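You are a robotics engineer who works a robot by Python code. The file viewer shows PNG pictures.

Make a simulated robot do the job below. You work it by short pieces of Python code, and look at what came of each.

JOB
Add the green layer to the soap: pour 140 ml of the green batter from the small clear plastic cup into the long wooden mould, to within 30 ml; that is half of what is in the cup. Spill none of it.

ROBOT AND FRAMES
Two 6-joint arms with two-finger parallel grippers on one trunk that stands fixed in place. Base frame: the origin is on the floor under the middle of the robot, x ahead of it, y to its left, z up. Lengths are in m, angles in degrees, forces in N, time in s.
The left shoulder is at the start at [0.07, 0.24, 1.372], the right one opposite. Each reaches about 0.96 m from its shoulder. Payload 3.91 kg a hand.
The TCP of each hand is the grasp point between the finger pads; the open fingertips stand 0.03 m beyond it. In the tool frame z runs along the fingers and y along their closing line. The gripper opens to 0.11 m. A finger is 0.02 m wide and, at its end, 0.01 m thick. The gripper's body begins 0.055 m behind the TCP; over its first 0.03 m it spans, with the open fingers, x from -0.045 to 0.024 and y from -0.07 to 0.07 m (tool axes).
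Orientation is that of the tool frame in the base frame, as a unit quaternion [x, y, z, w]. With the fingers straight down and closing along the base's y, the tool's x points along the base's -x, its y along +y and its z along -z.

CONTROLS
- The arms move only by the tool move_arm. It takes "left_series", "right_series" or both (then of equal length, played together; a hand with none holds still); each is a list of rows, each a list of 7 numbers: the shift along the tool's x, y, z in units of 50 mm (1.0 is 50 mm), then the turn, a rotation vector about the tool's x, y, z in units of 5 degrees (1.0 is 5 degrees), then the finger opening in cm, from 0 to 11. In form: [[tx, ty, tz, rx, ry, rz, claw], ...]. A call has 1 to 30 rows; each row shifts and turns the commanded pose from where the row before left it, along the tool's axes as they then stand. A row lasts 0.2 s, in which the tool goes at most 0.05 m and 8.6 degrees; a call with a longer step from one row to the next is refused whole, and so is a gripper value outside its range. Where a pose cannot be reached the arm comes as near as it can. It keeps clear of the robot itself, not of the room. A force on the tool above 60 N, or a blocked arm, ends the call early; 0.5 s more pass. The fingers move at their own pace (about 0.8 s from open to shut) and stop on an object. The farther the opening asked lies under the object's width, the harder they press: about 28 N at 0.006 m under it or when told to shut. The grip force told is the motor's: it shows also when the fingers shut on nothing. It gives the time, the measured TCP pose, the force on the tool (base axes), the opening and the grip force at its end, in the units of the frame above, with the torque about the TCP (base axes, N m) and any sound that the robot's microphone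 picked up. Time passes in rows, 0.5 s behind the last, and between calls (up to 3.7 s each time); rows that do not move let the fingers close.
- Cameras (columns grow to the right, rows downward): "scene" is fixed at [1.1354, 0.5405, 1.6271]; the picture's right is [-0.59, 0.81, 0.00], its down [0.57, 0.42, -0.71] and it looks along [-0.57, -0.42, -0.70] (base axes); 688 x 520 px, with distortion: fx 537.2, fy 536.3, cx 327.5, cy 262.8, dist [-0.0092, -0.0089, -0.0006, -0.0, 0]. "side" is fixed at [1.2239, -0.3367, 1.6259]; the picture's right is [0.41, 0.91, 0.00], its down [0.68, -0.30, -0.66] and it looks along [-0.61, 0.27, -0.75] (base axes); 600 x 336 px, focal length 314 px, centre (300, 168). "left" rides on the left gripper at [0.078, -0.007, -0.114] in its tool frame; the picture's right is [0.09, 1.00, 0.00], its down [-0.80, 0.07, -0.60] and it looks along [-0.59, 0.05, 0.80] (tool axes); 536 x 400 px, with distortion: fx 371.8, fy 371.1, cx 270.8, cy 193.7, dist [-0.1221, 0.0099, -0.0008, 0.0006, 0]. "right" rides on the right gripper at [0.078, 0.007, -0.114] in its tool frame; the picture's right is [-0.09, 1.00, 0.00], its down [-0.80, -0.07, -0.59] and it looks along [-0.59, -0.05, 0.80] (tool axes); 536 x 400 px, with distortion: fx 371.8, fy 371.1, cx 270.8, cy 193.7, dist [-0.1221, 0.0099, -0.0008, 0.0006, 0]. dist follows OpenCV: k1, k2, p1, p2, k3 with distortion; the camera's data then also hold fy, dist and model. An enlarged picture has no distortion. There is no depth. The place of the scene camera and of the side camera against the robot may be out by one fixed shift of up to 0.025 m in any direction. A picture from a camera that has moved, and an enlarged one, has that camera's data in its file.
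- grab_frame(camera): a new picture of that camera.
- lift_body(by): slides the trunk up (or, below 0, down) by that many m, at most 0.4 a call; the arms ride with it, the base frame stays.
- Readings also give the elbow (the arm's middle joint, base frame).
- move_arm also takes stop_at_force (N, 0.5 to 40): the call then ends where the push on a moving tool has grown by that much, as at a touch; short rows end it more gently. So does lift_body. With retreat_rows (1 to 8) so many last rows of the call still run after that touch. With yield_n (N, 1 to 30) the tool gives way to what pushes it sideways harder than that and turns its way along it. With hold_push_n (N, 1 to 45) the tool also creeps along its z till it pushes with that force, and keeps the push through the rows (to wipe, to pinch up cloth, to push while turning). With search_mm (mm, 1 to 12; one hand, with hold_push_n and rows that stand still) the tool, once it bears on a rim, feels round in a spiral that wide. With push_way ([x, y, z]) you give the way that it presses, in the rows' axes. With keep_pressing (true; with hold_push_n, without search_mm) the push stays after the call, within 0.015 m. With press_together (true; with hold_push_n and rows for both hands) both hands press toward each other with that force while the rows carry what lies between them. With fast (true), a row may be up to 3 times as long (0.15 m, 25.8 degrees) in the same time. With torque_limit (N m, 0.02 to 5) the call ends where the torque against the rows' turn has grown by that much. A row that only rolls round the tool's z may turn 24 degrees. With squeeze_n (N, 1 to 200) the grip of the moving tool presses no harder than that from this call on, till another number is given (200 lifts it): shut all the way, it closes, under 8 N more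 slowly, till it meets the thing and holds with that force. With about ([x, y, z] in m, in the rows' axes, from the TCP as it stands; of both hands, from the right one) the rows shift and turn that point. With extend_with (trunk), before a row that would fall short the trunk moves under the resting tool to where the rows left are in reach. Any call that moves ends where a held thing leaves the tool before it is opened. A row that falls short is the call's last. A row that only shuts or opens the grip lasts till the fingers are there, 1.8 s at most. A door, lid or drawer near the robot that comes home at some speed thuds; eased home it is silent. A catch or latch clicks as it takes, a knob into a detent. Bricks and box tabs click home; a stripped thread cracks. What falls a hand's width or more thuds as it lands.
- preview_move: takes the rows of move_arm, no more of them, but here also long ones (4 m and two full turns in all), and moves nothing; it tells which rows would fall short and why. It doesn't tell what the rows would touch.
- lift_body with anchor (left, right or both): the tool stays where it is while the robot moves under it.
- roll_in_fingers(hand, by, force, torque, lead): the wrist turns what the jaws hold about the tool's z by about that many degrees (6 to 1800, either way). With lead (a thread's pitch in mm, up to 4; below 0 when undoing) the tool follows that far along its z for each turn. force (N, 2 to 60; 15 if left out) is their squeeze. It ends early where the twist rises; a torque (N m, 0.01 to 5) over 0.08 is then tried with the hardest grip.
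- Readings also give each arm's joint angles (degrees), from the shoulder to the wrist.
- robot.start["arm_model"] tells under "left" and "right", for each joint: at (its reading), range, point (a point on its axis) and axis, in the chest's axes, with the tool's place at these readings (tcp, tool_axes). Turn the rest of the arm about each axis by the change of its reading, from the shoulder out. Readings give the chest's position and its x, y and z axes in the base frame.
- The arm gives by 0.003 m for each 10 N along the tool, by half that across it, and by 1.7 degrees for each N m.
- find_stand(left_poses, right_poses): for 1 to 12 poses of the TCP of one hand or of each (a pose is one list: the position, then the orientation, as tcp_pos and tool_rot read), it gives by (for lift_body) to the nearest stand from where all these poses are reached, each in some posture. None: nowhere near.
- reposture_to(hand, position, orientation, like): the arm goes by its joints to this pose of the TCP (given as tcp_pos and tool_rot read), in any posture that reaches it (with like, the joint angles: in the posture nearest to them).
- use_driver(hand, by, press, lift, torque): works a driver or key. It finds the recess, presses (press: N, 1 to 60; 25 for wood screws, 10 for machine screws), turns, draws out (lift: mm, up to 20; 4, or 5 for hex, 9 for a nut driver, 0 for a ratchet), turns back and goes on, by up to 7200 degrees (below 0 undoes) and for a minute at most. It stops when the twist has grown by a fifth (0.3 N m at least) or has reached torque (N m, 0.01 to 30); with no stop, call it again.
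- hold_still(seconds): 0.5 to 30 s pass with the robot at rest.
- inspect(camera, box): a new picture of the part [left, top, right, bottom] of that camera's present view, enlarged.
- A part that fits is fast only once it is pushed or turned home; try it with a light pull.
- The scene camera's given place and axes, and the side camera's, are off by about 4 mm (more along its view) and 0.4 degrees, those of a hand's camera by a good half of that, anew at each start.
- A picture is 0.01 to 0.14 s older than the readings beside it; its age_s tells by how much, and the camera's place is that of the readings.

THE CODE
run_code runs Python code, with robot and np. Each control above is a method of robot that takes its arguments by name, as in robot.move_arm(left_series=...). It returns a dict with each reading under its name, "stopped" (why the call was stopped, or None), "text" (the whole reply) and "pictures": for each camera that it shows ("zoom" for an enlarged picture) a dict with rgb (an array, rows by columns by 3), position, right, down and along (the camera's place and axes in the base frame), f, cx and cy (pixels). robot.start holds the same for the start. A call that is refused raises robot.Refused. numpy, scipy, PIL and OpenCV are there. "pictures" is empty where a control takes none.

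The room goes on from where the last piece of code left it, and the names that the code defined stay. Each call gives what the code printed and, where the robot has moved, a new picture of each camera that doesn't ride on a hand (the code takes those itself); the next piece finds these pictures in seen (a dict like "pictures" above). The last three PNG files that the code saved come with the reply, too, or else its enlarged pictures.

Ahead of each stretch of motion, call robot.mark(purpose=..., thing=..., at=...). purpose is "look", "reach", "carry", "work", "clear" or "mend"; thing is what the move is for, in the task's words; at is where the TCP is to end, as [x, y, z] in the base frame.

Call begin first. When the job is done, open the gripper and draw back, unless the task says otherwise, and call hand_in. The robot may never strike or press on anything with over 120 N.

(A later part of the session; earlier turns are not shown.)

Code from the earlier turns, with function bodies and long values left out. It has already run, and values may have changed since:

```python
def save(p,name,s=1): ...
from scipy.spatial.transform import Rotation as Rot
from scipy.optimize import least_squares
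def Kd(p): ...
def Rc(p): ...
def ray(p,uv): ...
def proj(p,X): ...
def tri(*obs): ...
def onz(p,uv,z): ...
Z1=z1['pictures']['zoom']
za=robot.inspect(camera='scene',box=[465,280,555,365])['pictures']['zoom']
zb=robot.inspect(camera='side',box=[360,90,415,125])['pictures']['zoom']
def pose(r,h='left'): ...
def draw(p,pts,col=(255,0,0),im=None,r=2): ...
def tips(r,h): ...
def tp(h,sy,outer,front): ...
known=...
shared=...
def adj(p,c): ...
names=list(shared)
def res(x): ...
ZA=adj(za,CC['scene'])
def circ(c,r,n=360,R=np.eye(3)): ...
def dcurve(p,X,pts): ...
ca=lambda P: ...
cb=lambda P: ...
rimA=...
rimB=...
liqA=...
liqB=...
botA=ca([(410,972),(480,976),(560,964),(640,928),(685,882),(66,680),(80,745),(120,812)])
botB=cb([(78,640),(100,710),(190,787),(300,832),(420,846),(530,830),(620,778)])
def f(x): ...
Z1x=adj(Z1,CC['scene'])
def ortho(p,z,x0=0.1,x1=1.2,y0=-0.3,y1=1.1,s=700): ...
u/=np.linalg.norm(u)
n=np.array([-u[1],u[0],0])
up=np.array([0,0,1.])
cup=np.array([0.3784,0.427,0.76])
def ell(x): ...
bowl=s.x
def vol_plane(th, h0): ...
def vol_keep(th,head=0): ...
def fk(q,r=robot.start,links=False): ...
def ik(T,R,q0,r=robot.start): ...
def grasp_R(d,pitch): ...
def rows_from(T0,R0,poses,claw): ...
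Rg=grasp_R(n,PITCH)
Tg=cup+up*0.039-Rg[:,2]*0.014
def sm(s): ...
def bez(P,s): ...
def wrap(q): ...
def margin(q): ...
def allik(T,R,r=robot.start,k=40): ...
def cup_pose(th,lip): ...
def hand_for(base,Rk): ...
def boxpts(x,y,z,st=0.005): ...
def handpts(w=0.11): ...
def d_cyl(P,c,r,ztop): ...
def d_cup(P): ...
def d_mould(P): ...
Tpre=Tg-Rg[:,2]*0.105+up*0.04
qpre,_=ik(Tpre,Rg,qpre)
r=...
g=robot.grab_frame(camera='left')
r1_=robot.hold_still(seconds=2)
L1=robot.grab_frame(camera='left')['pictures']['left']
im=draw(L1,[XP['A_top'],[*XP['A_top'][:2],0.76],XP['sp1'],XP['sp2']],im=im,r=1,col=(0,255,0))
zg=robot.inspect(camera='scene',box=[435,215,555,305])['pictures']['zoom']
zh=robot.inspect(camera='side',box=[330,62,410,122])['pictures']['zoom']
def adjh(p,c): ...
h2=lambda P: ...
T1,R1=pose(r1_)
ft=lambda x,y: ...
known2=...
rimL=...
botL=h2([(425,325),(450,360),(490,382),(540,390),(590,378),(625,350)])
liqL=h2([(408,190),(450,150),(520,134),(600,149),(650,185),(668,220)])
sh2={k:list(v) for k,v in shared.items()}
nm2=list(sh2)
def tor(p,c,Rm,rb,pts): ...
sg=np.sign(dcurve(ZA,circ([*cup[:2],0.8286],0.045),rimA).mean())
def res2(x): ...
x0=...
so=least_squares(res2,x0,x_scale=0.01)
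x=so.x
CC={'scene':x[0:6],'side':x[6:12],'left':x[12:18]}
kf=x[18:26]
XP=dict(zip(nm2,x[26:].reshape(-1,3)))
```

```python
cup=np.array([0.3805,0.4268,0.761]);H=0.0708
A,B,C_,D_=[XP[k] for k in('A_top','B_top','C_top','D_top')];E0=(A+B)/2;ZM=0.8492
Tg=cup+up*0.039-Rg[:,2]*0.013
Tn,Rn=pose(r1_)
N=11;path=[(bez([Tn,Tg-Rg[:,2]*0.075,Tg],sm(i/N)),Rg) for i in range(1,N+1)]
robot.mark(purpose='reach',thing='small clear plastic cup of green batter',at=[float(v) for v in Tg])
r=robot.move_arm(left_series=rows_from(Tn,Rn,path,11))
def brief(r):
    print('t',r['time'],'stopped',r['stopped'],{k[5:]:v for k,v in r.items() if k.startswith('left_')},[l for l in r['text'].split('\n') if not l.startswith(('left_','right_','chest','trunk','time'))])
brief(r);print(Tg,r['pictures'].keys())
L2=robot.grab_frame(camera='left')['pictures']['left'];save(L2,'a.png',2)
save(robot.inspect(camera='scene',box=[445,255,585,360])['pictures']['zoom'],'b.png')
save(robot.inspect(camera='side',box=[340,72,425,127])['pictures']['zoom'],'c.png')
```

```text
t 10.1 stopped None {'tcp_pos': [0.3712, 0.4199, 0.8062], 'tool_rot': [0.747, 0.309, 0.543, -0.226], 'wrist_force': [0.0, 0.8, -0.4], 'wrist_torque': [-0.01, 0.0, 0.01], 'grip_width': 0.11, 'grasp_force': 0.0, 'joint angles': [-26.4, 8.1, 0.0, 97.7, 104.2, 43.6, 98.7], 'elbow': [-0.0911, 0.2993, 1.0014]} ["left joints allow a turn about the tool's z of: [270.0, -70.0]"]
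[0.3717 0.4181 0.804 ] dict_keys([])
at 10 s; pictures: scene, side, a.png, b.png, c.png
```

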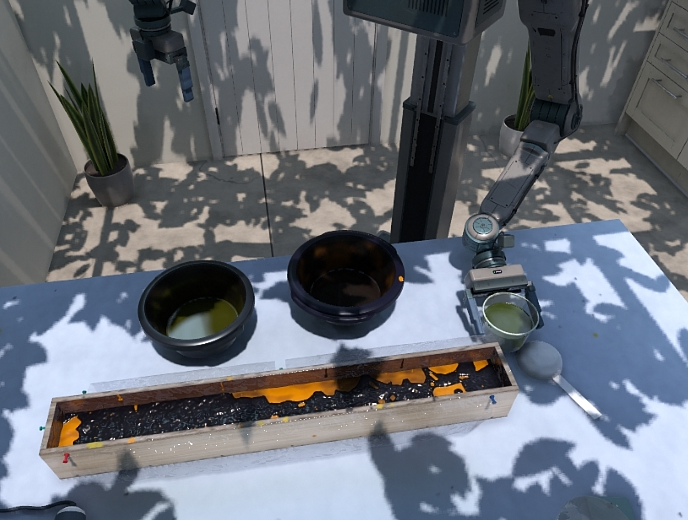

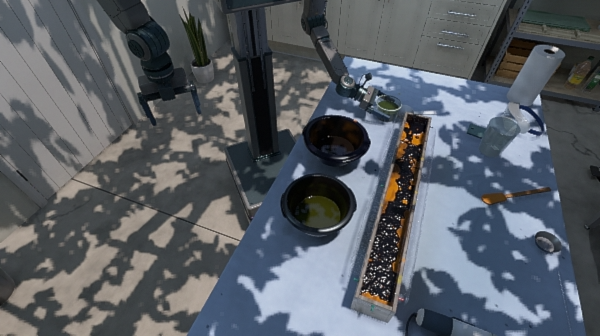

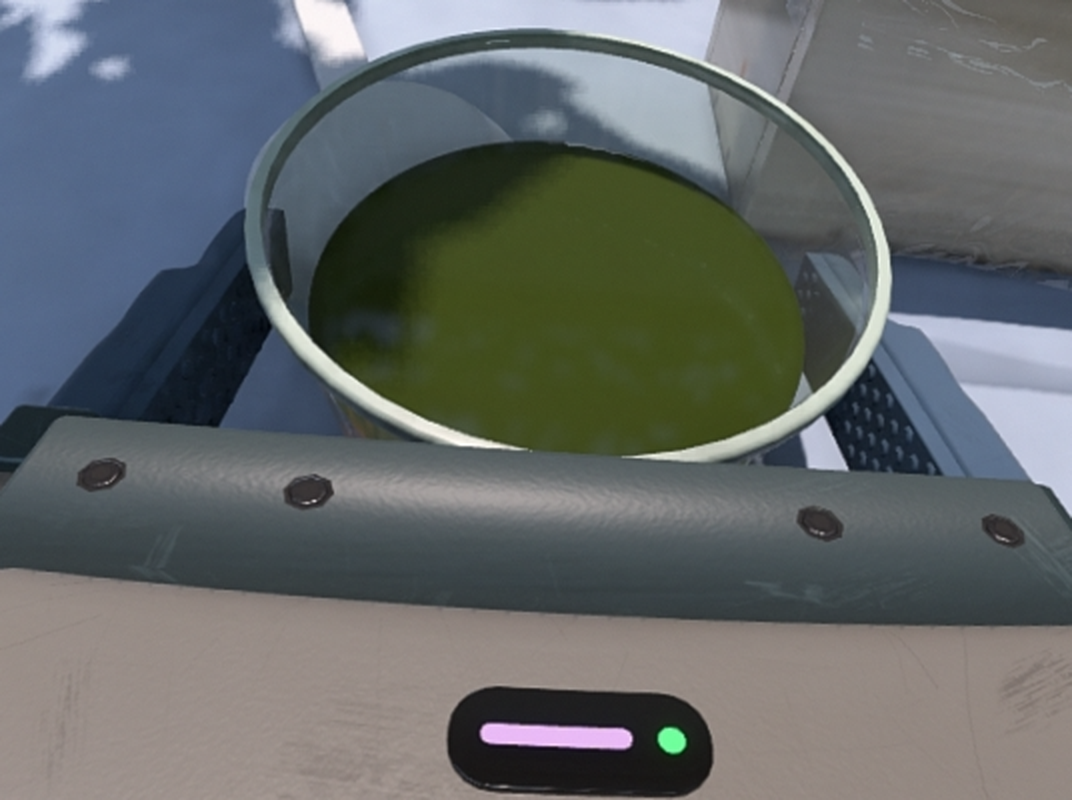

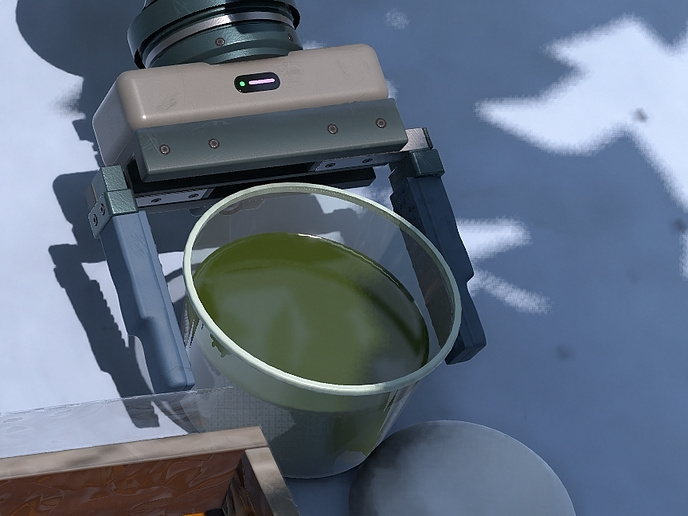

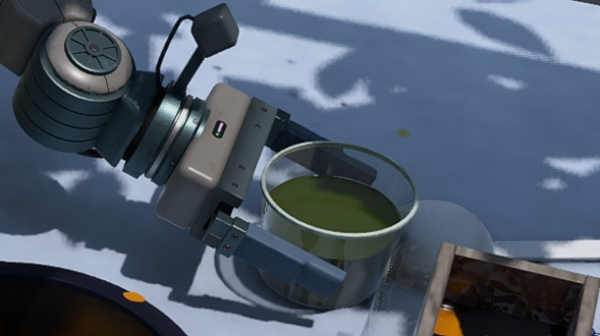

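```python
L2x=adjh(L2,CC['left'])
rimL2=h2([(244,225),(262,147),(320,90),(420,43),(535,28),(660,45),(770,95),(850,170),(891,270),(870,360),(800,430),(730,461),(400,430),(310,365),(262,300)])
liqL2=h2([(309,310),(335,230),(420,165),(530,141),(640,158),(740,215),(795,290),(804,350)])
s=least_squares(lambda k:np.r_[tor(L2x,k[:3],0.0513,0.0018,rimL2),dcurve(L2x,circ([k[0],k[1],k[3]],k[4]),liqL2)/L2x['f']]*1000,[*cup[:2],0.83,0.807,0.047]);print(s.x,np.round(s.fun,1))
Tn,Rn=pose(r);print(Rn.T@(np.array([*s.x[:2],0.80])-Tn))
dy=float((Rn.T@(np.array([*s.x[:2],0.81])-Tn))[1]);assert abs(dy)<0.004
Tc=Tn+Rn[:,1]*dy-up*0.002
robot.mark(purpose='reach',thing='small clear plastic cup of green batter',at=[float(v) for v in Tc])
rows=rows_from(Tn,Rn,[(Tc,Rn)]*8,[11,10.5,10,9.5,8.8,8.5,8.5,8.5])
r=robot.move_arm(left_series=rows,squeeze_n=10);brief(r);rG=r
L3=robot.grab_frame(camera='left')['pictures']['left'];save(L3,'a.png',2)
save(robot.inspect(camera='scene',box=[445,255,585,360])['pictures']['zoom'],'b.png')
save(robot.inspect(camera='side',box=[340,72,425,127])['pictures']['zoom'],'c.png')
```

```text
[0.3818 0.4261 0.8314 0.8079 0.0471] [ 2.3  8.2  0.8 -1.9 -2.8 -1.9 -2.8 -3.5  1.2  2.5  1.9  0.2 -3.3 -4.1 -1.1 -0.9  0.9 -1.3 -0.2 -0.3  0.   1.9 -0.4]
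[-0.0023  0.0031  0.0132]
t 12.5 stopped None {'tcp_pos': [0.374, 0.4185, 0.8019], 'tool_rot': [0.748, 0.309, 0.544, -0.224], 'wrist_force': [-0.6, -0.4, 3.0], 'mean force': [-0.34, 0.04, 1.31], 'wrist_torque': [-0.03, 0.0, 0.01], 'grip_width': 0.095, 'grasp_force': 8.1, 'joint angles': [-25.9, 7.7, 0.0, 97.1, 103.9, 43.4, 98.8], 'elbow': [-0.0908, 0.2939, 0.9981]} ["left joints allow a turn about the tool's z of: [270.0, -70.0]"]
at 13 s; pictures: scene, side, a.png, b.png, c.png
```

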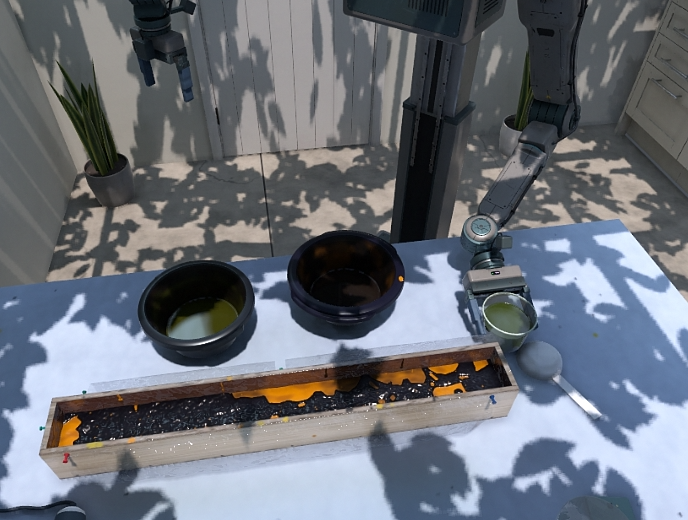

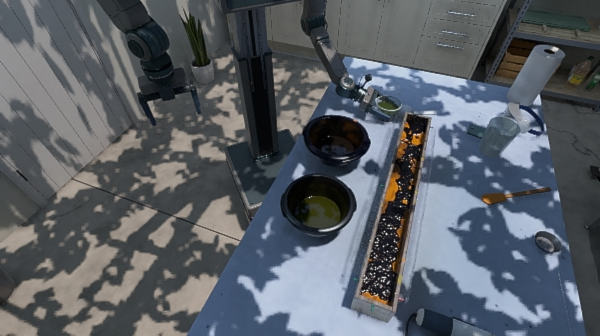

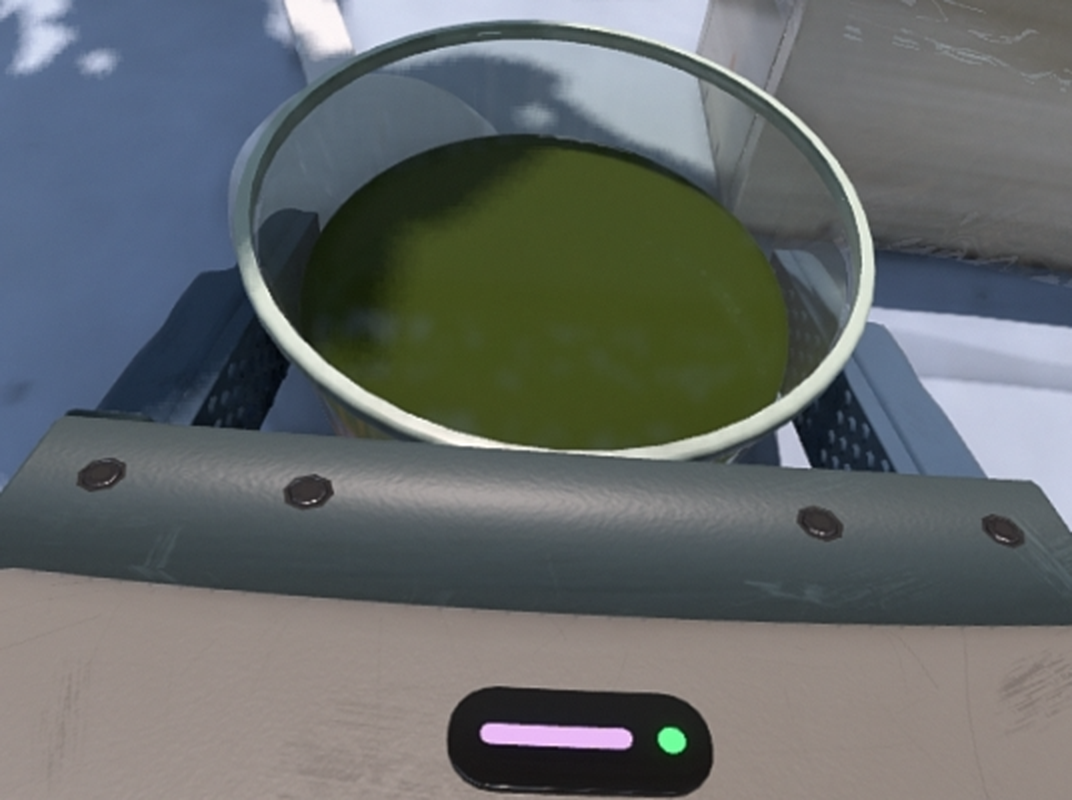

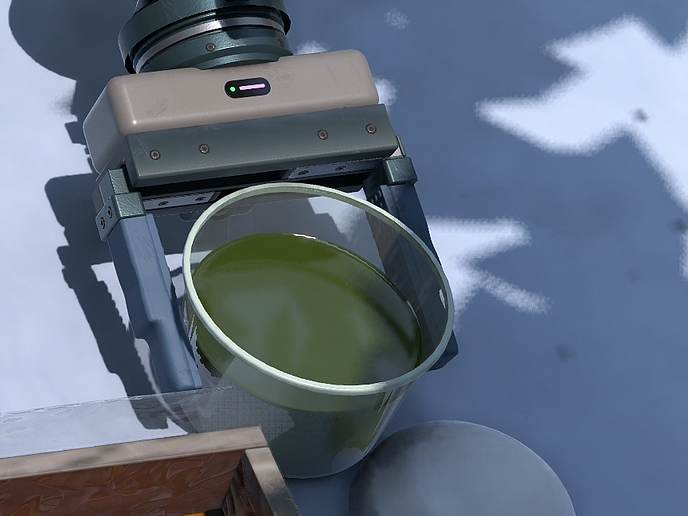

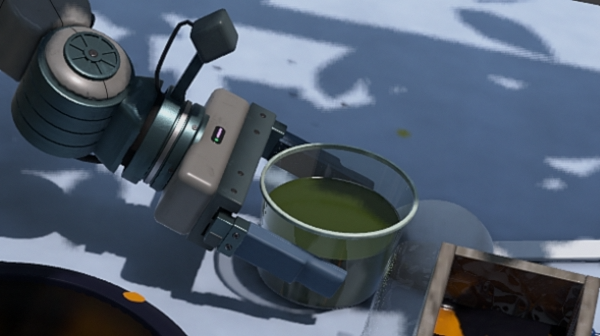

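```python
TG,RG=pose(rG)
robot.mark(purpose='carry',thing='small clear plastic cup of green batter',at=[float(v) for v in TG+up*0.04])
N=6;rows=rows_from(TG,RG,[(TG+up*0.04*sm(i/N),RG) for i in range(1,N+1)],8.5)
r=robot.move_arm(left_series=rows);brief(r)
L4a=robot.grab_frame(camera='left')['pictures']['left']
r=robot.hold_still(seconds=2);brief(r);rL=r
L4=robot.grab_frame(camera='left')['pictures']['left'];save(L4,'a.png',2)
print(np.abs(L4a['rgb'].astype(float)-L4['rgb']).mean())
S4=robot.inspect(camera='scene',box=[455,245,575,335])['pictures']['zoom'];D4=robot.inspect(camera='side',box=[350,72,435,120])['pictures']['zoom']
save(S4,'b.png',1.5);save(D4,'c.png',2)
```

```text
t 14.1 stopped None {'tcp_pos': [0.3736, 0.4183, 0.8404], 'tool_rot': [0.748, 0.309, 0.543, -0.225], 'wrist_force': [-0.6, 0.3, -2.5], 'wrist_torque': [-0.03, 0.0, -0.01], 'grip_width': 0.0953, 'grasp_force': 8.5, 'joint angles': [-27.7, 8.4, 0.0, 104.5, 109.8, 45.5, 91.4], 'elbow': [-0.1007, 0.3014, 0.9992]} ["left joints allow a turn about the tool's z of: [260.0, -80.0]"]
t 16.1 stopped None {'tcp_pos': [0.3738, 0.4181, 0.8404], 'tool_rot': [0.747, 0.309, 0.543, -0.225], 'wrist_force': [-0.5, -0.2, -3.4], 'mean force': [0.01, 0.24, -2.6], 'wrist_torque': [-0.03, 0.01, 0.03], 'grip_width': 0.0953, 'grasp_force': 7.8, 'joint angles': [-27.7, 8.4, 0.0, 104.4, 109.7, 45.4, 91.5], 'elbow': [-0.1007, 0.3014, 0.9992]} []
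11.89831934079602
at 16 s; pictures: scene, side, a.png, b.png, c.png
```

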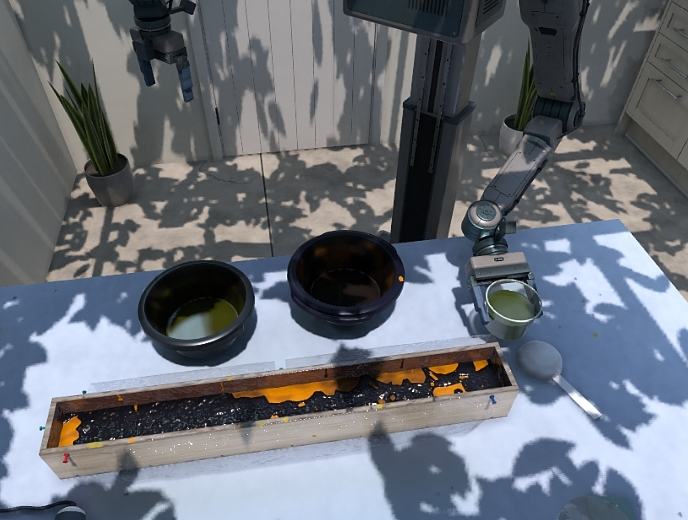

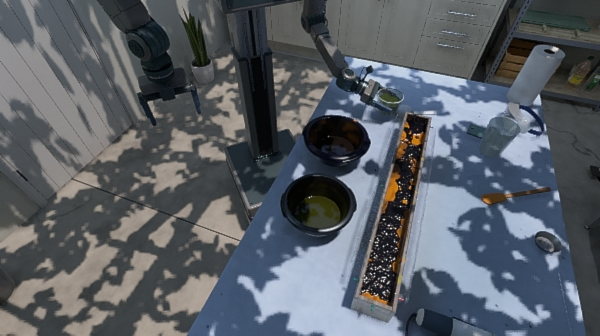

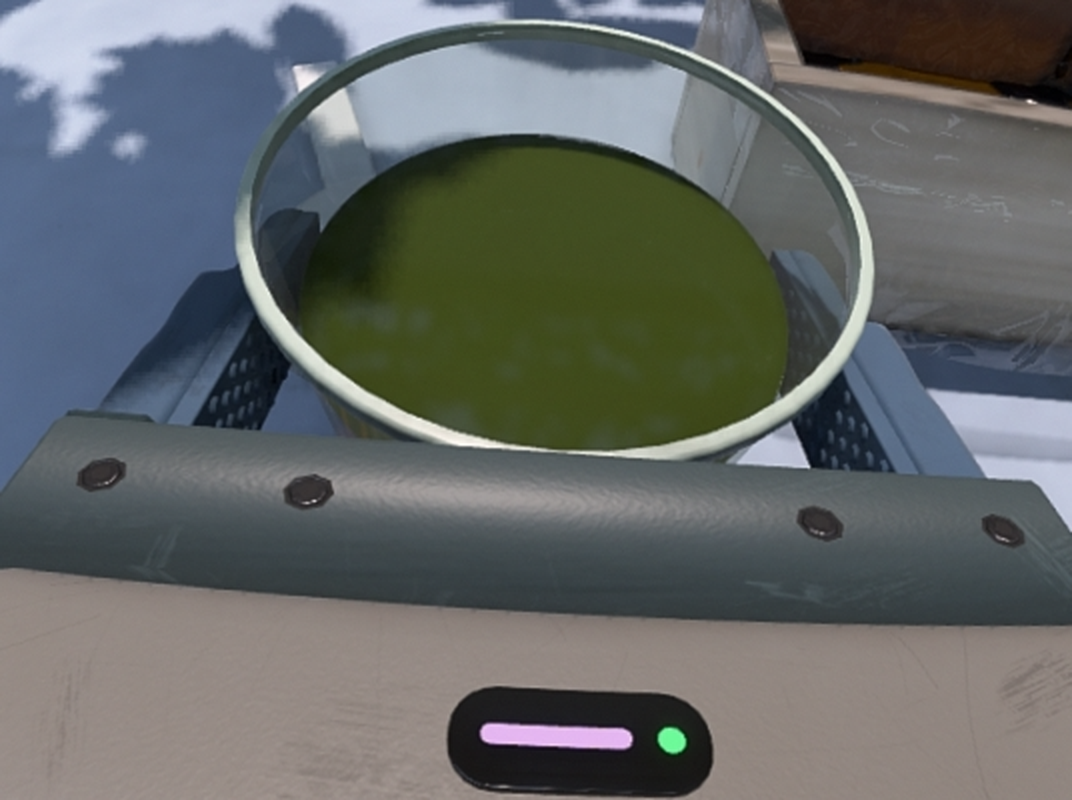

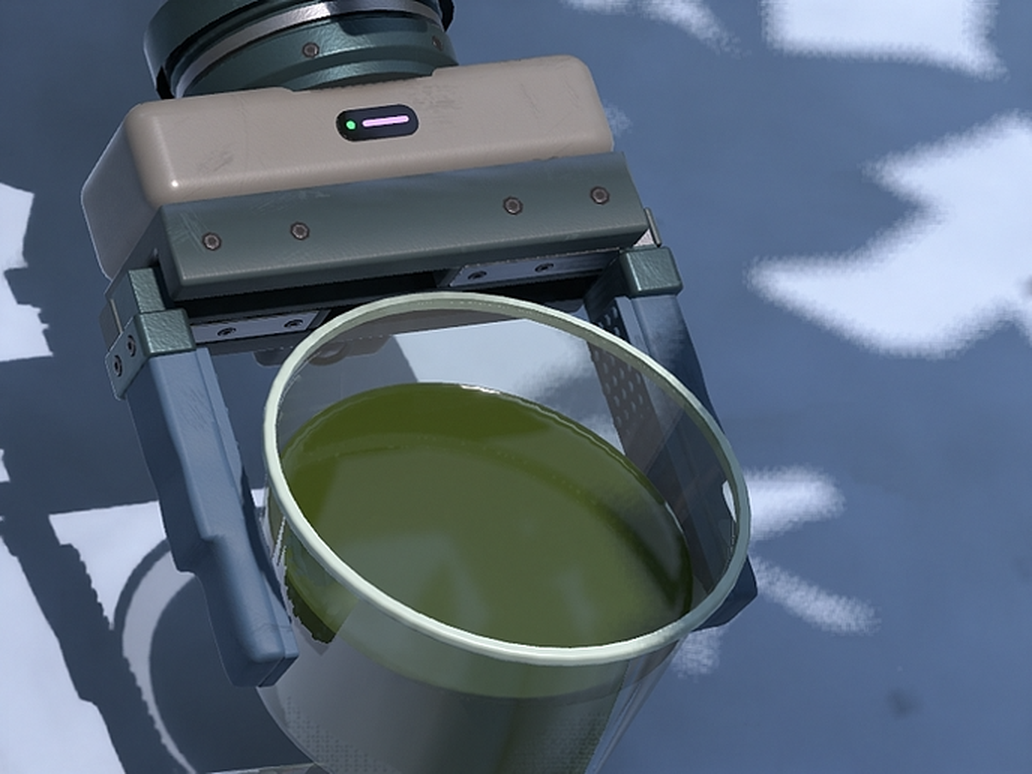

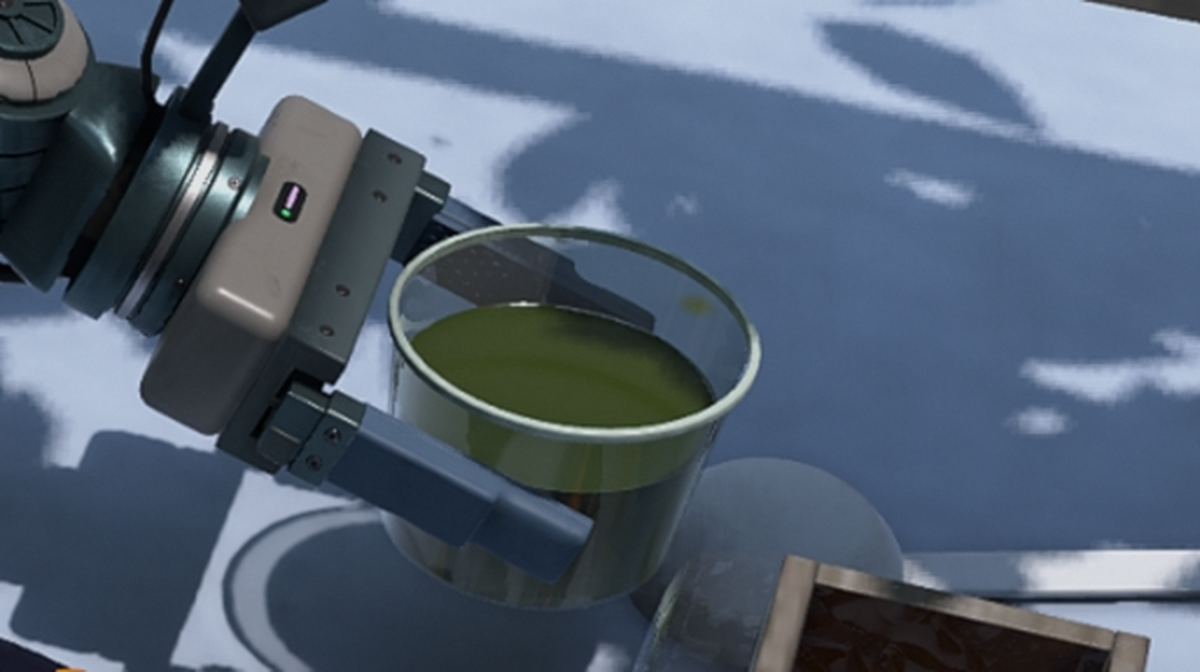

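```python
TL,RL=pose(rL);L4x=adjh(L4,CC['left'])
rimL4=h2([(235,235),(252,155),(320,74),(410,35),(530,19),(650,37),(760,89),(836,165),(874,260),(855,350),(790,420),(700,460),(400,430),(310,372),(255,305)])
liqL4=h2([(300,305),(330,220),(410,160),(525,134),(640,154),(730,210),(780,285),(789,340)])
c15=lambda P:(np.array(P,float)+.5)/1.5-.5
rimS4=c15([(262,430),(285,360),(350,310),(450,291),(560,310),(660,368),(728,448),(750,525),(725,600),(660,648),(560,665),(450,645),(350,588),(285,510)])
rimD4=h2([(388,305),(420,253),(540,224),(660,250),(735,300),(761,355),(720,417),(610,443),(500,418),(420,367)])
S4x=adj(S4,CC['scene']);D4x=adj(D4,CC['side'])
Bc=np.c_[u,n,up]
def ellc(c,a,b,R,N=240):
    t=np.linspace(0,2*np.pi,N,endpoint=False);return c+np.c_[a*np.cos(t),b*np.sin(t),0*t]@R.T
def tore(p,c,a,b,R,pts): return dcurve(p,ellc(c,a,b,R),pts)/p['f']*np.linalg.norm(c-p['position'])-sg*0.0018
def f(k):
    R=Bc@Rot.from_rotvec([k[5],k[6],0]).as_matrix()
    return np.r_[tore(L4x,k[:3],k[3],k[4],R,rimL4),tore(S4x,k[:3],k[3],k[4],R,rimS4),tore(D4x,k[:3],k[3],k[4],R,rimD4)]*1000
s=least_squares(f,[*cup[:2],0.87,0.051,0.051,0,0]);print(s.x,np.degrees(s.x[5:]),np.round(s.fun,1))
rim_t=RL.T@(s.x[:3]-TL);print(rim_t,RG.T@(np.array([0.381,0.4263,0.8308])-TG))
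ea,eb=s.x[3:5]
Rc_t=RG.T@Bc  # cup axes in the tool frame
base_t=rim_t-Rc_t[:,2]*0.0697
lip_t=rim_t+Rc_t[:,0]*0.052
def cupw(r):
    T,R=pose(r);return T+R@base_t,R@Rc_t
CP=np.vstack([circ([0,0,z],0.0427+z/0.07*0.008,72) for z in np.linspace(0,0.07,8)]+[circ([0,0,0.069],0.0535,72)])@Rc_t.T+base_t
ALL=np.vstack([handpts(0.095),CP])
lipxy=E0+u*0.21
def pour_pose(th,clear=0.013):
    R=Rot.from_rotvec(n*np.radians(th)).as_matrix()@RG
    T=lipxy-R@lip_t;P=T+ALL@R.T;m=np.abs((P-E0)@n)<0.09
    return T+up*(ZM+clear-P[m,2].min()),R
for th in(0,10,20,25,30,35,40,45,50,55):
    T,R=pour_pose(th);P=T+ALL@R.T;q,e=ik(T,R,rL['left_joint angles']);print(th,T,T+R@lip_t,round(d_mould(P),3),round(d_mould(T+CP@R.T),3),round(d_cyl(P,bowl,0.13,0.865),3),np.round(q))
```

```text
[ 0.3825  0.424   0.8696  0.0497  0.0514 -0.0145 -0.0063] [-0.8314 -0.3621] [-0.   0.   0.7  0.3  0.3  0.2 -0.1 -0.4  0.3  0.7  0.9  0.6 -0.6 -0.6 -0.2 -0.2 -0.5 -0.6 -0.3  0.2 -0.   0.2  0.7  0.6  0.1 -0.2 -0.  -0.2 -0.6
  0.6  0.2 -0.3 -0.7 -0.8 -0.4 -0.2  0.7 -0.4 -0.7]
[0.031  0.002  0.0008] [ 0.0307 -0.0006  0.001 ]
0 [0.6114 0.3539 0.9027] [0.6566 0.3228 0.9319] 0.015 0.015 0.031 [  5.  -2.   0.  88. 115.  49.  70.]
10 [0.6084 0.3569 0.9098] [0.6566 0.3228 0.9292] 0.015 0.015 0.031 [  5.  -2.   0.  88. 113.  52.  60.]
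20 [0.6067 0.3587 0.9155] [0.6566 0.3228 0.9245] 0.015 0.015 0.03 [  6.  -3.   0.  88. 111.  55.  52.]
25 [0.6063 0.3591 0.9177] [0.6566 0.3228 0.9214] 0.015 0.015 0.029 [  6.  -3.   0.  87. 109.  56.  48.]
30 [0.6062 0.3592 0.9196] [0.6566 0.3228 0.9179] 0.015 0.015 0.027 [  7.  -4.   0.  87. 107.  57.  44.]
35 [0.6065 0.3589 0.9209] [0.6566 0.3228 0.914 ] 0.015 0.015 0.026 [  7.  -4.   0.  86. 105.  58.  40.]
40 [0.6071 0.3583 0.9219] [0.6566 0.3228 0.9096] 0.015 0.015 0.024 [  8.  -4.   0.  85. 103.  59.  37.]
45 [0.608  0.3574 0.9224] [0.6566 0.3228 0.9049] 0.015 0.015 0.022 [  8.  -5.   0.  84. 101.  60.  34.]
50 [0.6092 0.3561 0.9224] [0.6566 0.3228 0.8999] 0.015 0.015 0.021 [ 9. -5.  0. 83. 99. 60. 31.]
55 [0.6108 0.3546 0.922 ] [0.6566 0.3228 0.8946] 0.015 0.015 0.017 [ 9. -5.  0. 81. 96. 61. 28.]
at 16 s; pictures: none, as the robot has not moved
```

```python
lipxy=E0+u*0.16
Te,Re=pour_pose(18,0.016)
N=22;path=[]
for i in range(1,N+1):
    s=sm(i/N);T=bez([TL,TL+up*0.10,TL+up*0.115+(Te-TL)*[0.3,0.3,0],Te+up*0.03-(Te-TL)*[0.2,0.2,0],Te],s)
    R=Rot.from_rotvec(n*np.radians(18*sm((i/N-0.55)/0.45))).as_matrix()@RG;path.append((T,R));P=T+ALL@R.T
    print(i,T,round(d_mould(P),3),round(d_cyl(P,bowl,0.13,0.865),3))
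pp=np.array([TL,TL]+[p[0] for p in path]+[Te]);print('acc',np.linalg.norm(np.diff(pp,2,axis=0),axis=1).max()/0.04)
print(robot.preview_move(left_series=rows_from(TL,RL,path+[pour_pose(t) for t in(25,32,39,46,53)],8.5))['text'])
T,R=pour_pose(50);print(d_cyl(T+ALL@R.T,bowl,0.13,0.865))
```

```text
1 [0.3738 0.4181 0.8428] 0.044 0.101
2 [0.374  0.4181 0.8494] 0.045 0.101
3 [0.3747 0.418  0.8594] 0.045 0.101
4 [0.3765 0.4178 0.8715] 0.045 0.101
5 [0.3798 0.4174 0.8847] 0.043 0.103
6 [0.3851 0.4167 0.8979] 0.04 0.104
7 [0.3929 0.4158 0.9101] 0.038 0.106
8 [0.4032 0.4145 0.9208] 0.039 0.106
9 [0.4161 0.413  0.9295] 0.043 0.105
10 [0.4312 0.4111 0.9359] 0.048 0.101
11 [0.4481 0.4091 0.9401] 0.052 0.096
12 [0.466  0.4069 0.9422] 0.054 0.09
13 [0.4843 0.4047 0.9424] 0.054 0.085
14 [0.5021 0.4025 0.941 ] 0.052 0.079
15 [0.5187 0.4005 0.9384] 0.048 0.073
16 [0.5333 0.3987 0.9349] 0.042 0.066
17 [0.5457 0.3972 0.931 ] 0.037 0.06
18 [0.5556 0.396  0.9269] 0.031 0.054
19 [0.5629 0.3951 0.9232] 0.026 0.049
20 [0.5679 0.3945 0.9202] 0.021 0.044
21 [0.5708 0.3942 0.9182] 0.019 0.042
22 [0.5718 0.394  0.9175] 0.018 0.041
acc 0.10685978789513378
every row is in reach
0.026821843555897694
at 16 s; pictures: scene, side
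```

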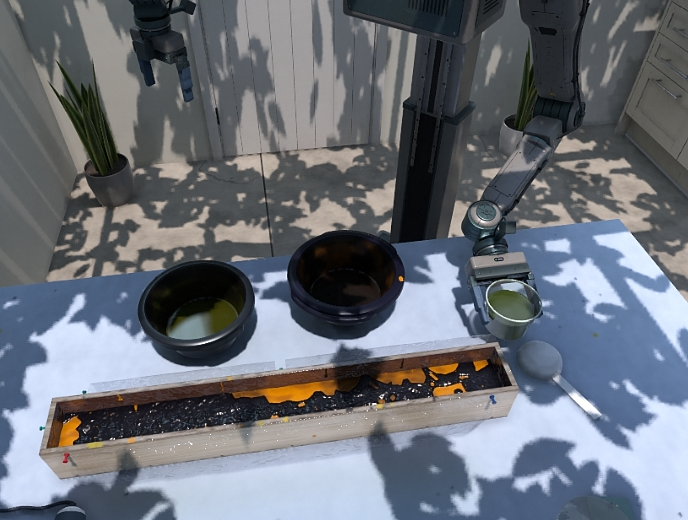

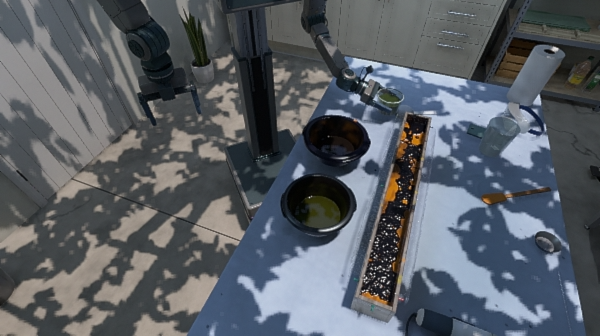

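```python
robot.mark(purpose='carry',thing='small clear plastic cup of green batter, to the long wooden mould',at=[float(v) for v in Te])
r=robot.move_arm(left_series=rows_from(TL,RL,path,8.5));brief(r)
r=robot.hold_still(seconds=3);brief(r);rP=r;Wfull=np.array(r['left_mean force'])
def state(r):
    b,Rk=cupw(r);T,R=pose(r);ax=Rk[:,2];th=np.degrees(np.arccos(ax[2]));d=-(up-ax*ax[2]);d/=np.linalg.norm(d)+1e-9
    lp=T+R@rim_t+d*0.052
    print('tilt %.1f lip u %.4f n %.4f z %.4f keep %.0f'%(th,(lp-E0)@u,(lp-E0)@n,lp[2],vol_keep(th)));return th,lp
th,lp=state(r)
def look():
    Lh=robot.grab_frame(camera='left')['pictures']['left']
    Sz=robot.inspect(camera='scene',box=[385,280,525,410])['pictures']['zoom'];Dz=robot.inspect(camera='side',box=[370,85,470,165])['pictures']['zoom']
    return adjh(Lh,CC['left']),adj(Sz,CC['scene']),adj(Dz,CC['side'])
V=look()
edge=np.array([E0+u*a+n*b for a in np.arange(0,0.3,0.02) for b in(-0.0494,-0.0405,0.0405,0.0494)])
b,Rk=cupw(r)
for p,nm in zip(V,'abc'):
    im=draw(p,edge,r=1);im=draw(p,ellc(b+Rk[:,2]*0.0697,ea,eb,Rk,36),im=im,r=1,col=(0,0,255));save(im,nm+'.png',2)
```

```text
t 20.8 stopped None {'tcp_pos': [0.5718, 0.3935, 0.918], 'tool_rot': [0.774, 0.22, 0.489, -0.337], 'wrist_force': [-0.5, -1.2, -3.6], 'wrist_torque': [-0.03, 0.05, 0.03], 'grip_width': 0.0953, 'grasp_force': 8.9, 'joint angles': [0.4, 2.1, 0.0, 94.9, 117.4, 54.5, 51.8], 'elbow': [0.091, 0.2547, 0.9616]} ["left joints allow a turn about the tool's z of: [220.0, -120.0]"]
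t 23.8 stopped None {'tcp_pos': [0.5719, 0.3934, 0.9178], 'tool_rot': [0.774, 0.22, 0.49, -0.336], 'wrist_force': [0.1, -0.4, -2.4], 'mean force': [-0.04, -0.01, -2.79], 'wrist_torque': [-0.03, 0.02, 0.01], 'grip_width': 0.0953, 'grasp_force': 8.2, 'joint angles': [0.4, 2.1, 0.0, 94.9, 117.4, 54.5, 51.8], 'elbow': [0.091, 0.2547, 0.9616]} []
tilt 17.8 lip u 0.1605 n -0.0003 z 0.9291 keep 342
at 24 s; pictures: scene, side, a.png, b.png, c.png
```

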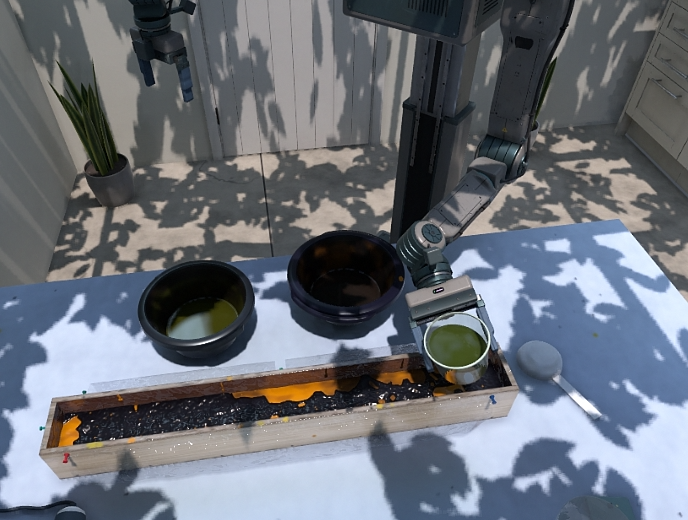

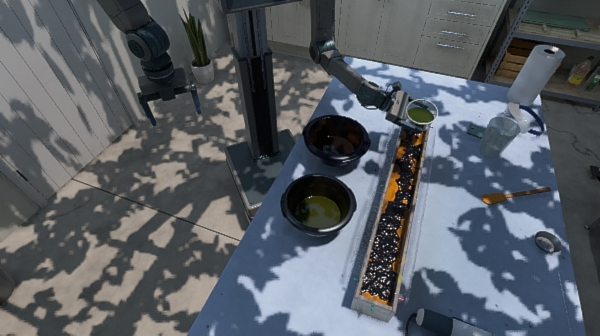

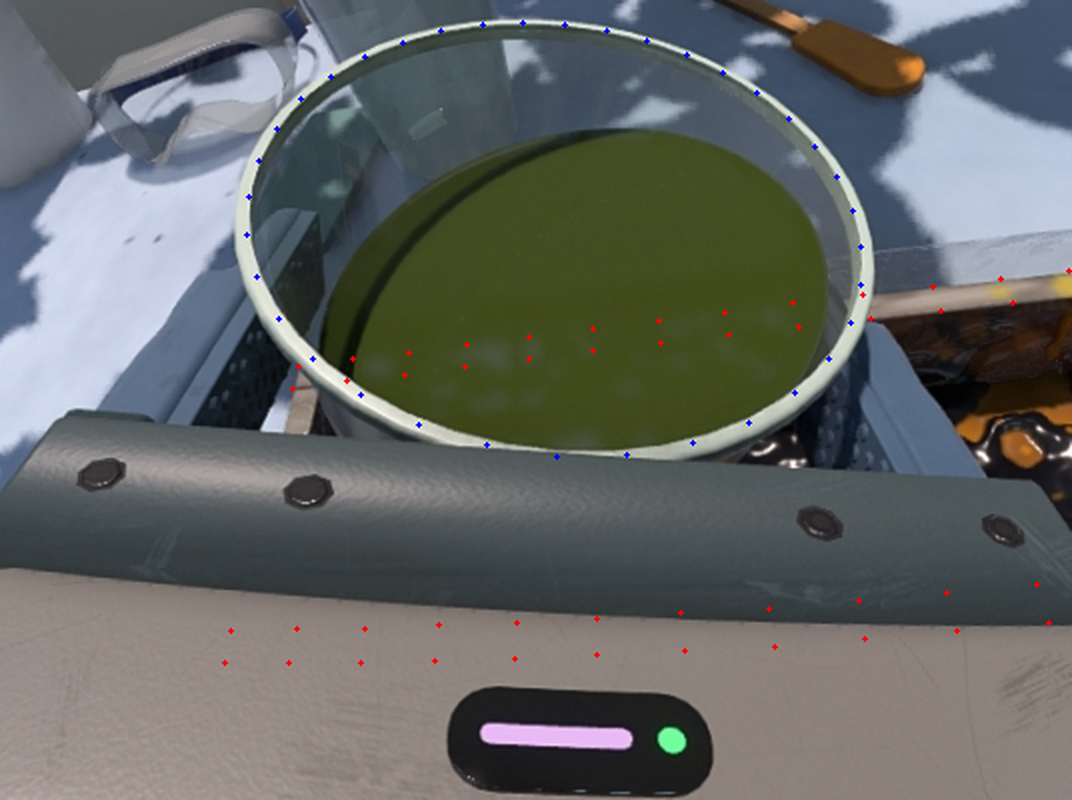

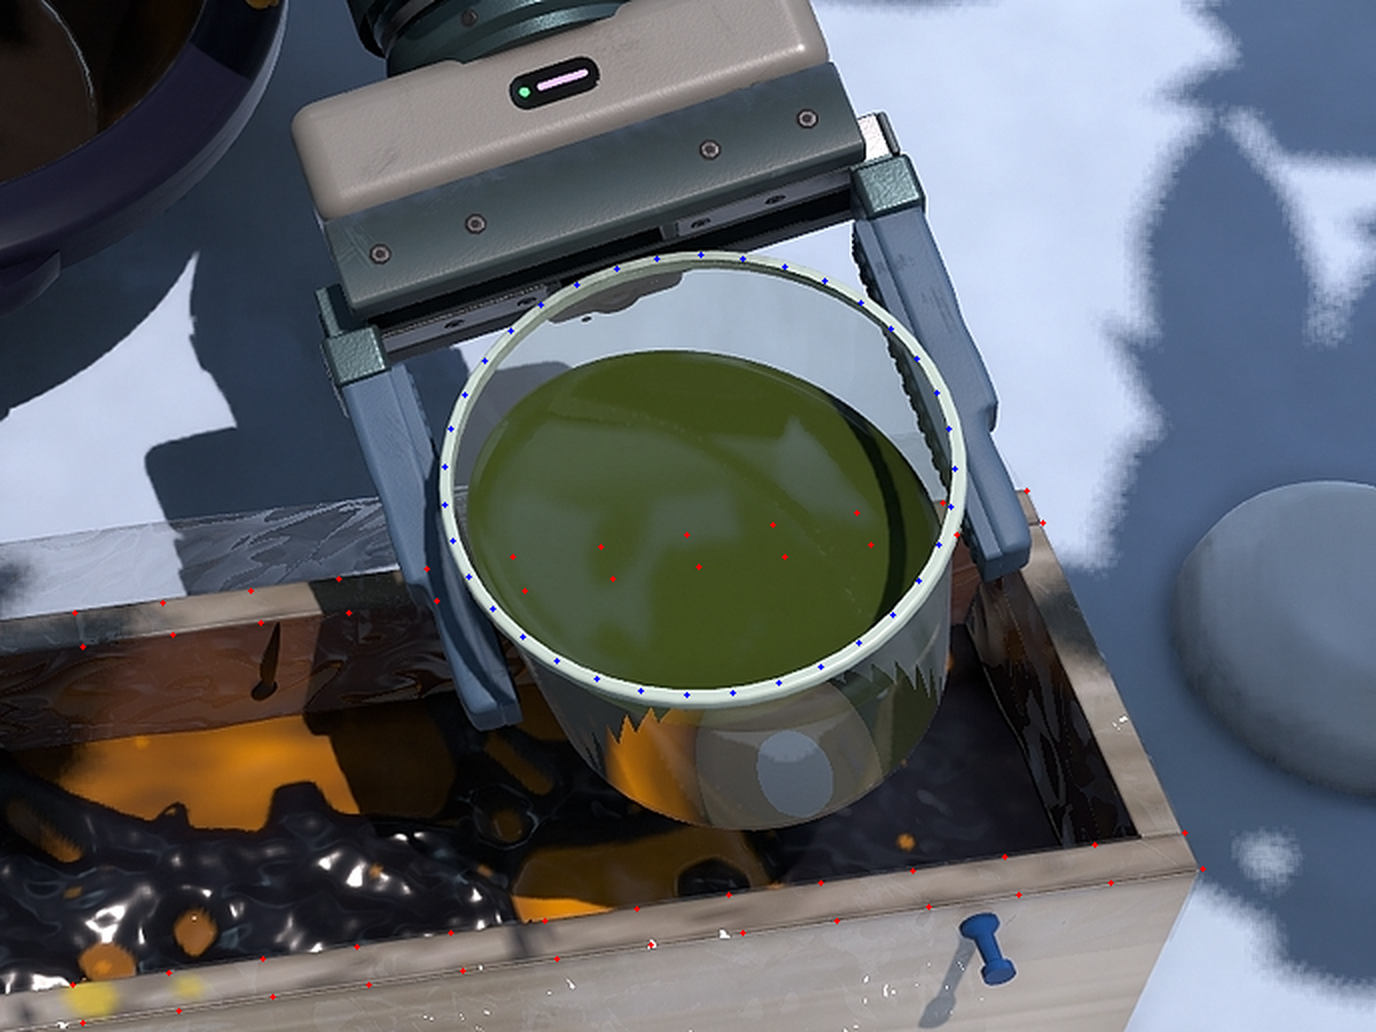

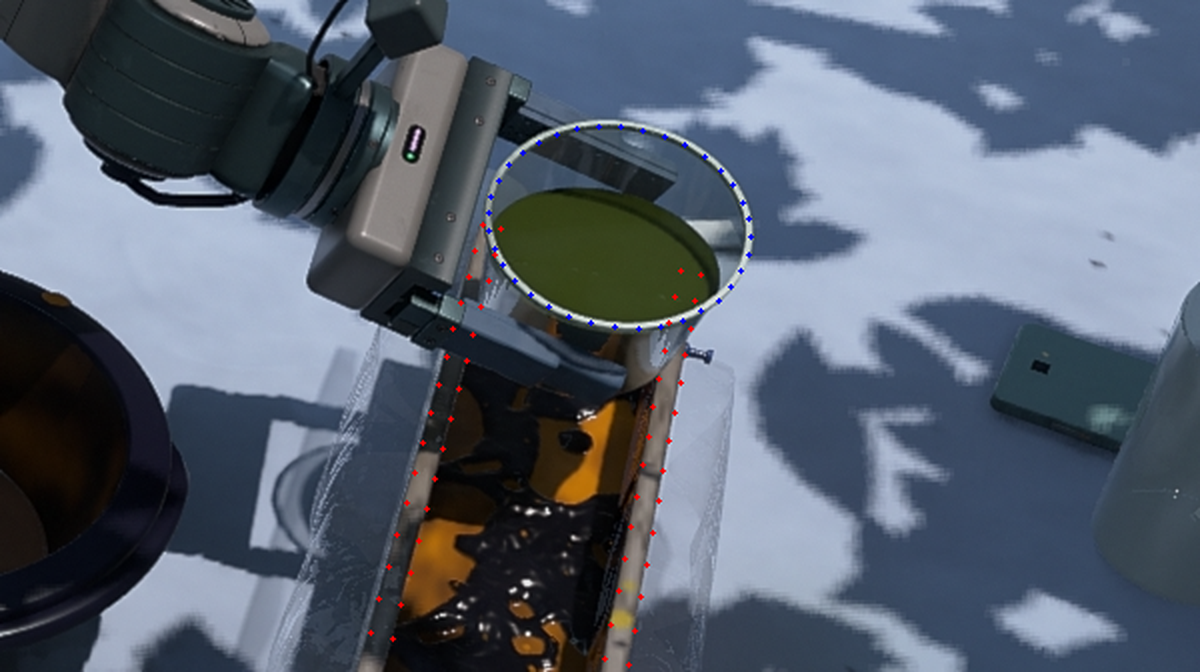

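```python
HP2=np.vstack([handpts(0.095),boxpts((-.01,.01),(0.0476,0.0626),(0,0.006),0.002)])
def pour_pose2(th,phi,psi,clear=0.013,noff=0.0,uoff=0.16):
    c,s_=np.cos(np.radians(phi)),np.sin(np.radians(phi));d=u*c+n*s_
    R=Rot.from_rotvec(up*np.radians(psi)).as_matrix()@Rot.from_rotvec(np.cross(up,d)*np.radians(th)).as_matrix()@RG
    lt=rim_t+Rc_t@np.array([c,s_,0])*0.052
    T=E0+u*uoff+n*noff-R@lt;P=T+ALL@R.T;m=np.abs((P-E0)@n)<0.09
    return T+up*(ZM+clear-P[m,2].min()),R,lt
for phi,psi in[(0,0),(25,-20),(38,-28),(45,-30)]:
    print(phi,psi)
    for th in(26,32,40,48):
        T,R,lt=pour_pose2(th,phi,psi);lp=T+R@lt;P=T+HP2@R.T;m=P[:,2]<lp[2];q,e=ik(T,R,rP['left_joint angles'])
        print('  ',th,'stream clear',round(np.linalg.norm(P[m,:2]-lp[:2],axis=1).min(),4),'lipz',round(lp[2],3),T,round(d_mould(P),3),round(d_cyl(P,bowl,0.13,0.865),3),np.round(q))
```

```text
0 0
   26 stream clear 0.0021 lipz 0.921 [0.5711 0.3947 0.9181] 0.029 0.036 [  1.   1.   0.  93. 114.  56.  46.]
   32 stream clear 0.0042 lipz 0.916 [0.5712 0.3947 0.9202] 0.026 0.035 [  2.   1.   0.  92. 112.  57.  41.]
   40 stream clear 0.0073 lipz 0.91 [0.572  0.3939 0.9219] 0.023 0.032 [  3.   0.   0.  91. 108.  59.  36.]
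   48 stream clear 0.0095 lipz 0.902 [0.5736 0.3922 0.9224] 0.02 0.028 [  3.  -1.   0.  89. 105.  60.  30.]
25 -20
   26 stream clear 0.0072 lipz 0.921 [0.5664 0.394  0.92  ] 0.028 0.074 [ -3.   9.   0. 102. 146.  51.  24.]
   32 stream clear 0.0099 lipz 0.916 [0.5666 0.3938 0.9224] 0.026 0.074 [ -2.   8.   0. 102. 145.  55.  18.]
   40 stream clear 0.0135 lipz 0.91 [0.5678 0.3928 0.9246] 0.022 0.073 [ -0.   7.   0. 102. 142.  59.  10.]
   48 stream clear 0.017 lipz 0.902 [0.5698 0.3911 0.9255] 0.019 0.07 [  2.   5.   0. 101. 139.  63.   4.]
38 -28
   26 stream clear 0.0184 lipz 0.921 [0.5632 0.3913 0.9207] 0.03 0.083 [ -4.  13.   0. 105. 160.  52.  15.]
   32 stream clear 0.0202 lipz 0.916 [0.5635 0.391  0.9233] 0.028 0.083 [ -2.  12.   0. 105. 160.  58.  10.]
   40 stream clear 0.0227 lipz 0.91 [0.5648 0.3901 0.9257] 0.025 0.083 [  0.  11.   0. 105. 157.  64.   3.]
   48 stream clear 0.025 lipz 0.902 [0.5671 0.3885 0.9268] 0.021 0.082 [  3.   8.   0. 104. 154.  70.  -4.]
45 -30
   26 stream clear 0.0239 lipz 0.921 [0.5604 0.3873 0.9211] 0.031 0.083 [ -4.  14.   0. 106. 165.  54.  14.]
   32 stream clear 0.0257 lipz 0.916 [0.5608 0.3871 0.9237] 0.029 0.084 [ -2.  13.   0. 107. 165.  60.   8.]
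   40 stream clear 0.0279 lipz 0.91 [0.5622 0.3862 0.9262] 0.027 0.085 [  1.  12.   0. 106. 162.  68.   2.]
   48 stream clear 0.0299 lipz 0.902 [0.5648 0.3847 0.9275] 0.024 0.084 [  4.   9.   0. 105. 159.  74.  -4.]
at 24 s; pictures: none, as the robot has not moved
```

```python
PHI,PSI,NOFF=38,-20,-0.003
Tn,Rn=pose(rP);Te,Re,lt=pour_pose2(22,PHI,PSI,0.013,NOFF)
rv=Rot.from_matrix(Re@Rn.T).as_rotvec();N=10
path=[(Tn+(Te-Tn)*sm(i/N),Rot.from_rotvec(rv*sm(i/N)).as_matrix()@Rn) for i in range(1,N+1)]
tl=[np.degrees(np.arccos((R@Rc_t)[2,2])) for T,R in path];cl=[d_mould(T+ALL@R.T) for T,R in path];print(np.round(tl,1),np.round(cl,3))
pv=robot.preview_move(left_series=rows_from(Tn,Rn,path+[pour_pose2(t,PHI,PSI,0.012,NOFF)[:2] for t in(28,35,42,49,56)],8.5))['text'];print(pv)
assert 'every row' in pv and max(tl)<22.5 and min(cl)>0.01
robot.mark(purpose='work',thing='pour green batter from the cup into the long wooden mould',at=[float(v) for v in pour_pose2(46,PHI,PSI,0.012,NOFF)[0]])
r=robot.move_arm(left_series=rows_from(Tn,Rn,path,8.5));brief(r);th,lp=state(r)
def show(r,V,sc=(1.5,1.5,1.5)):
    b,Rk=cupw(r)
    for p,nm,s_ in zip(V,'abc',sc):
        save(draw(p,ellc(b+Rk[:,2]*0.0697,ea,eb,Rk,24),r=1,col=(0,0,255)),nm+'.png',s_)
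V=look();show(r,V);V22=V;r22=r
```

```text
[17.8 18.  18.3 18.8 19.4 20.1 20.8 21.4 21.8 22. ] [0.018 0.018 0.018 0.017 0.017 0.016 0.016 0.015 0.015 0.015]
every row is in reach
t 26.2 stopped None {'tcp_pos': [0.556, 0.3797, 0.92], 'tool_rot': [0.862, 0.098, 0.444, -0.224], 'wrist_force': [-0.2, -0.3, -2.3], 'wrist_torque': [0.01, 0.02, -0.03], 'grip_width': 0.0953, 'grasp_force': 8.4, 'joint angles': [-4.2, 8.7, 0.0, 105.7, 150.2, 53.9, 24.9], 'elbow': [0.0623, 0.3034, 0.967]} ["left joints allow a turn about the tool's z of: [190.0, -140.0]"]
tilt 22.3 lip u 0.1599 n -0.0047 z 0.9244 keep 311
at 26 s; pictures: scene, side, a.png, b.png, c.png
```

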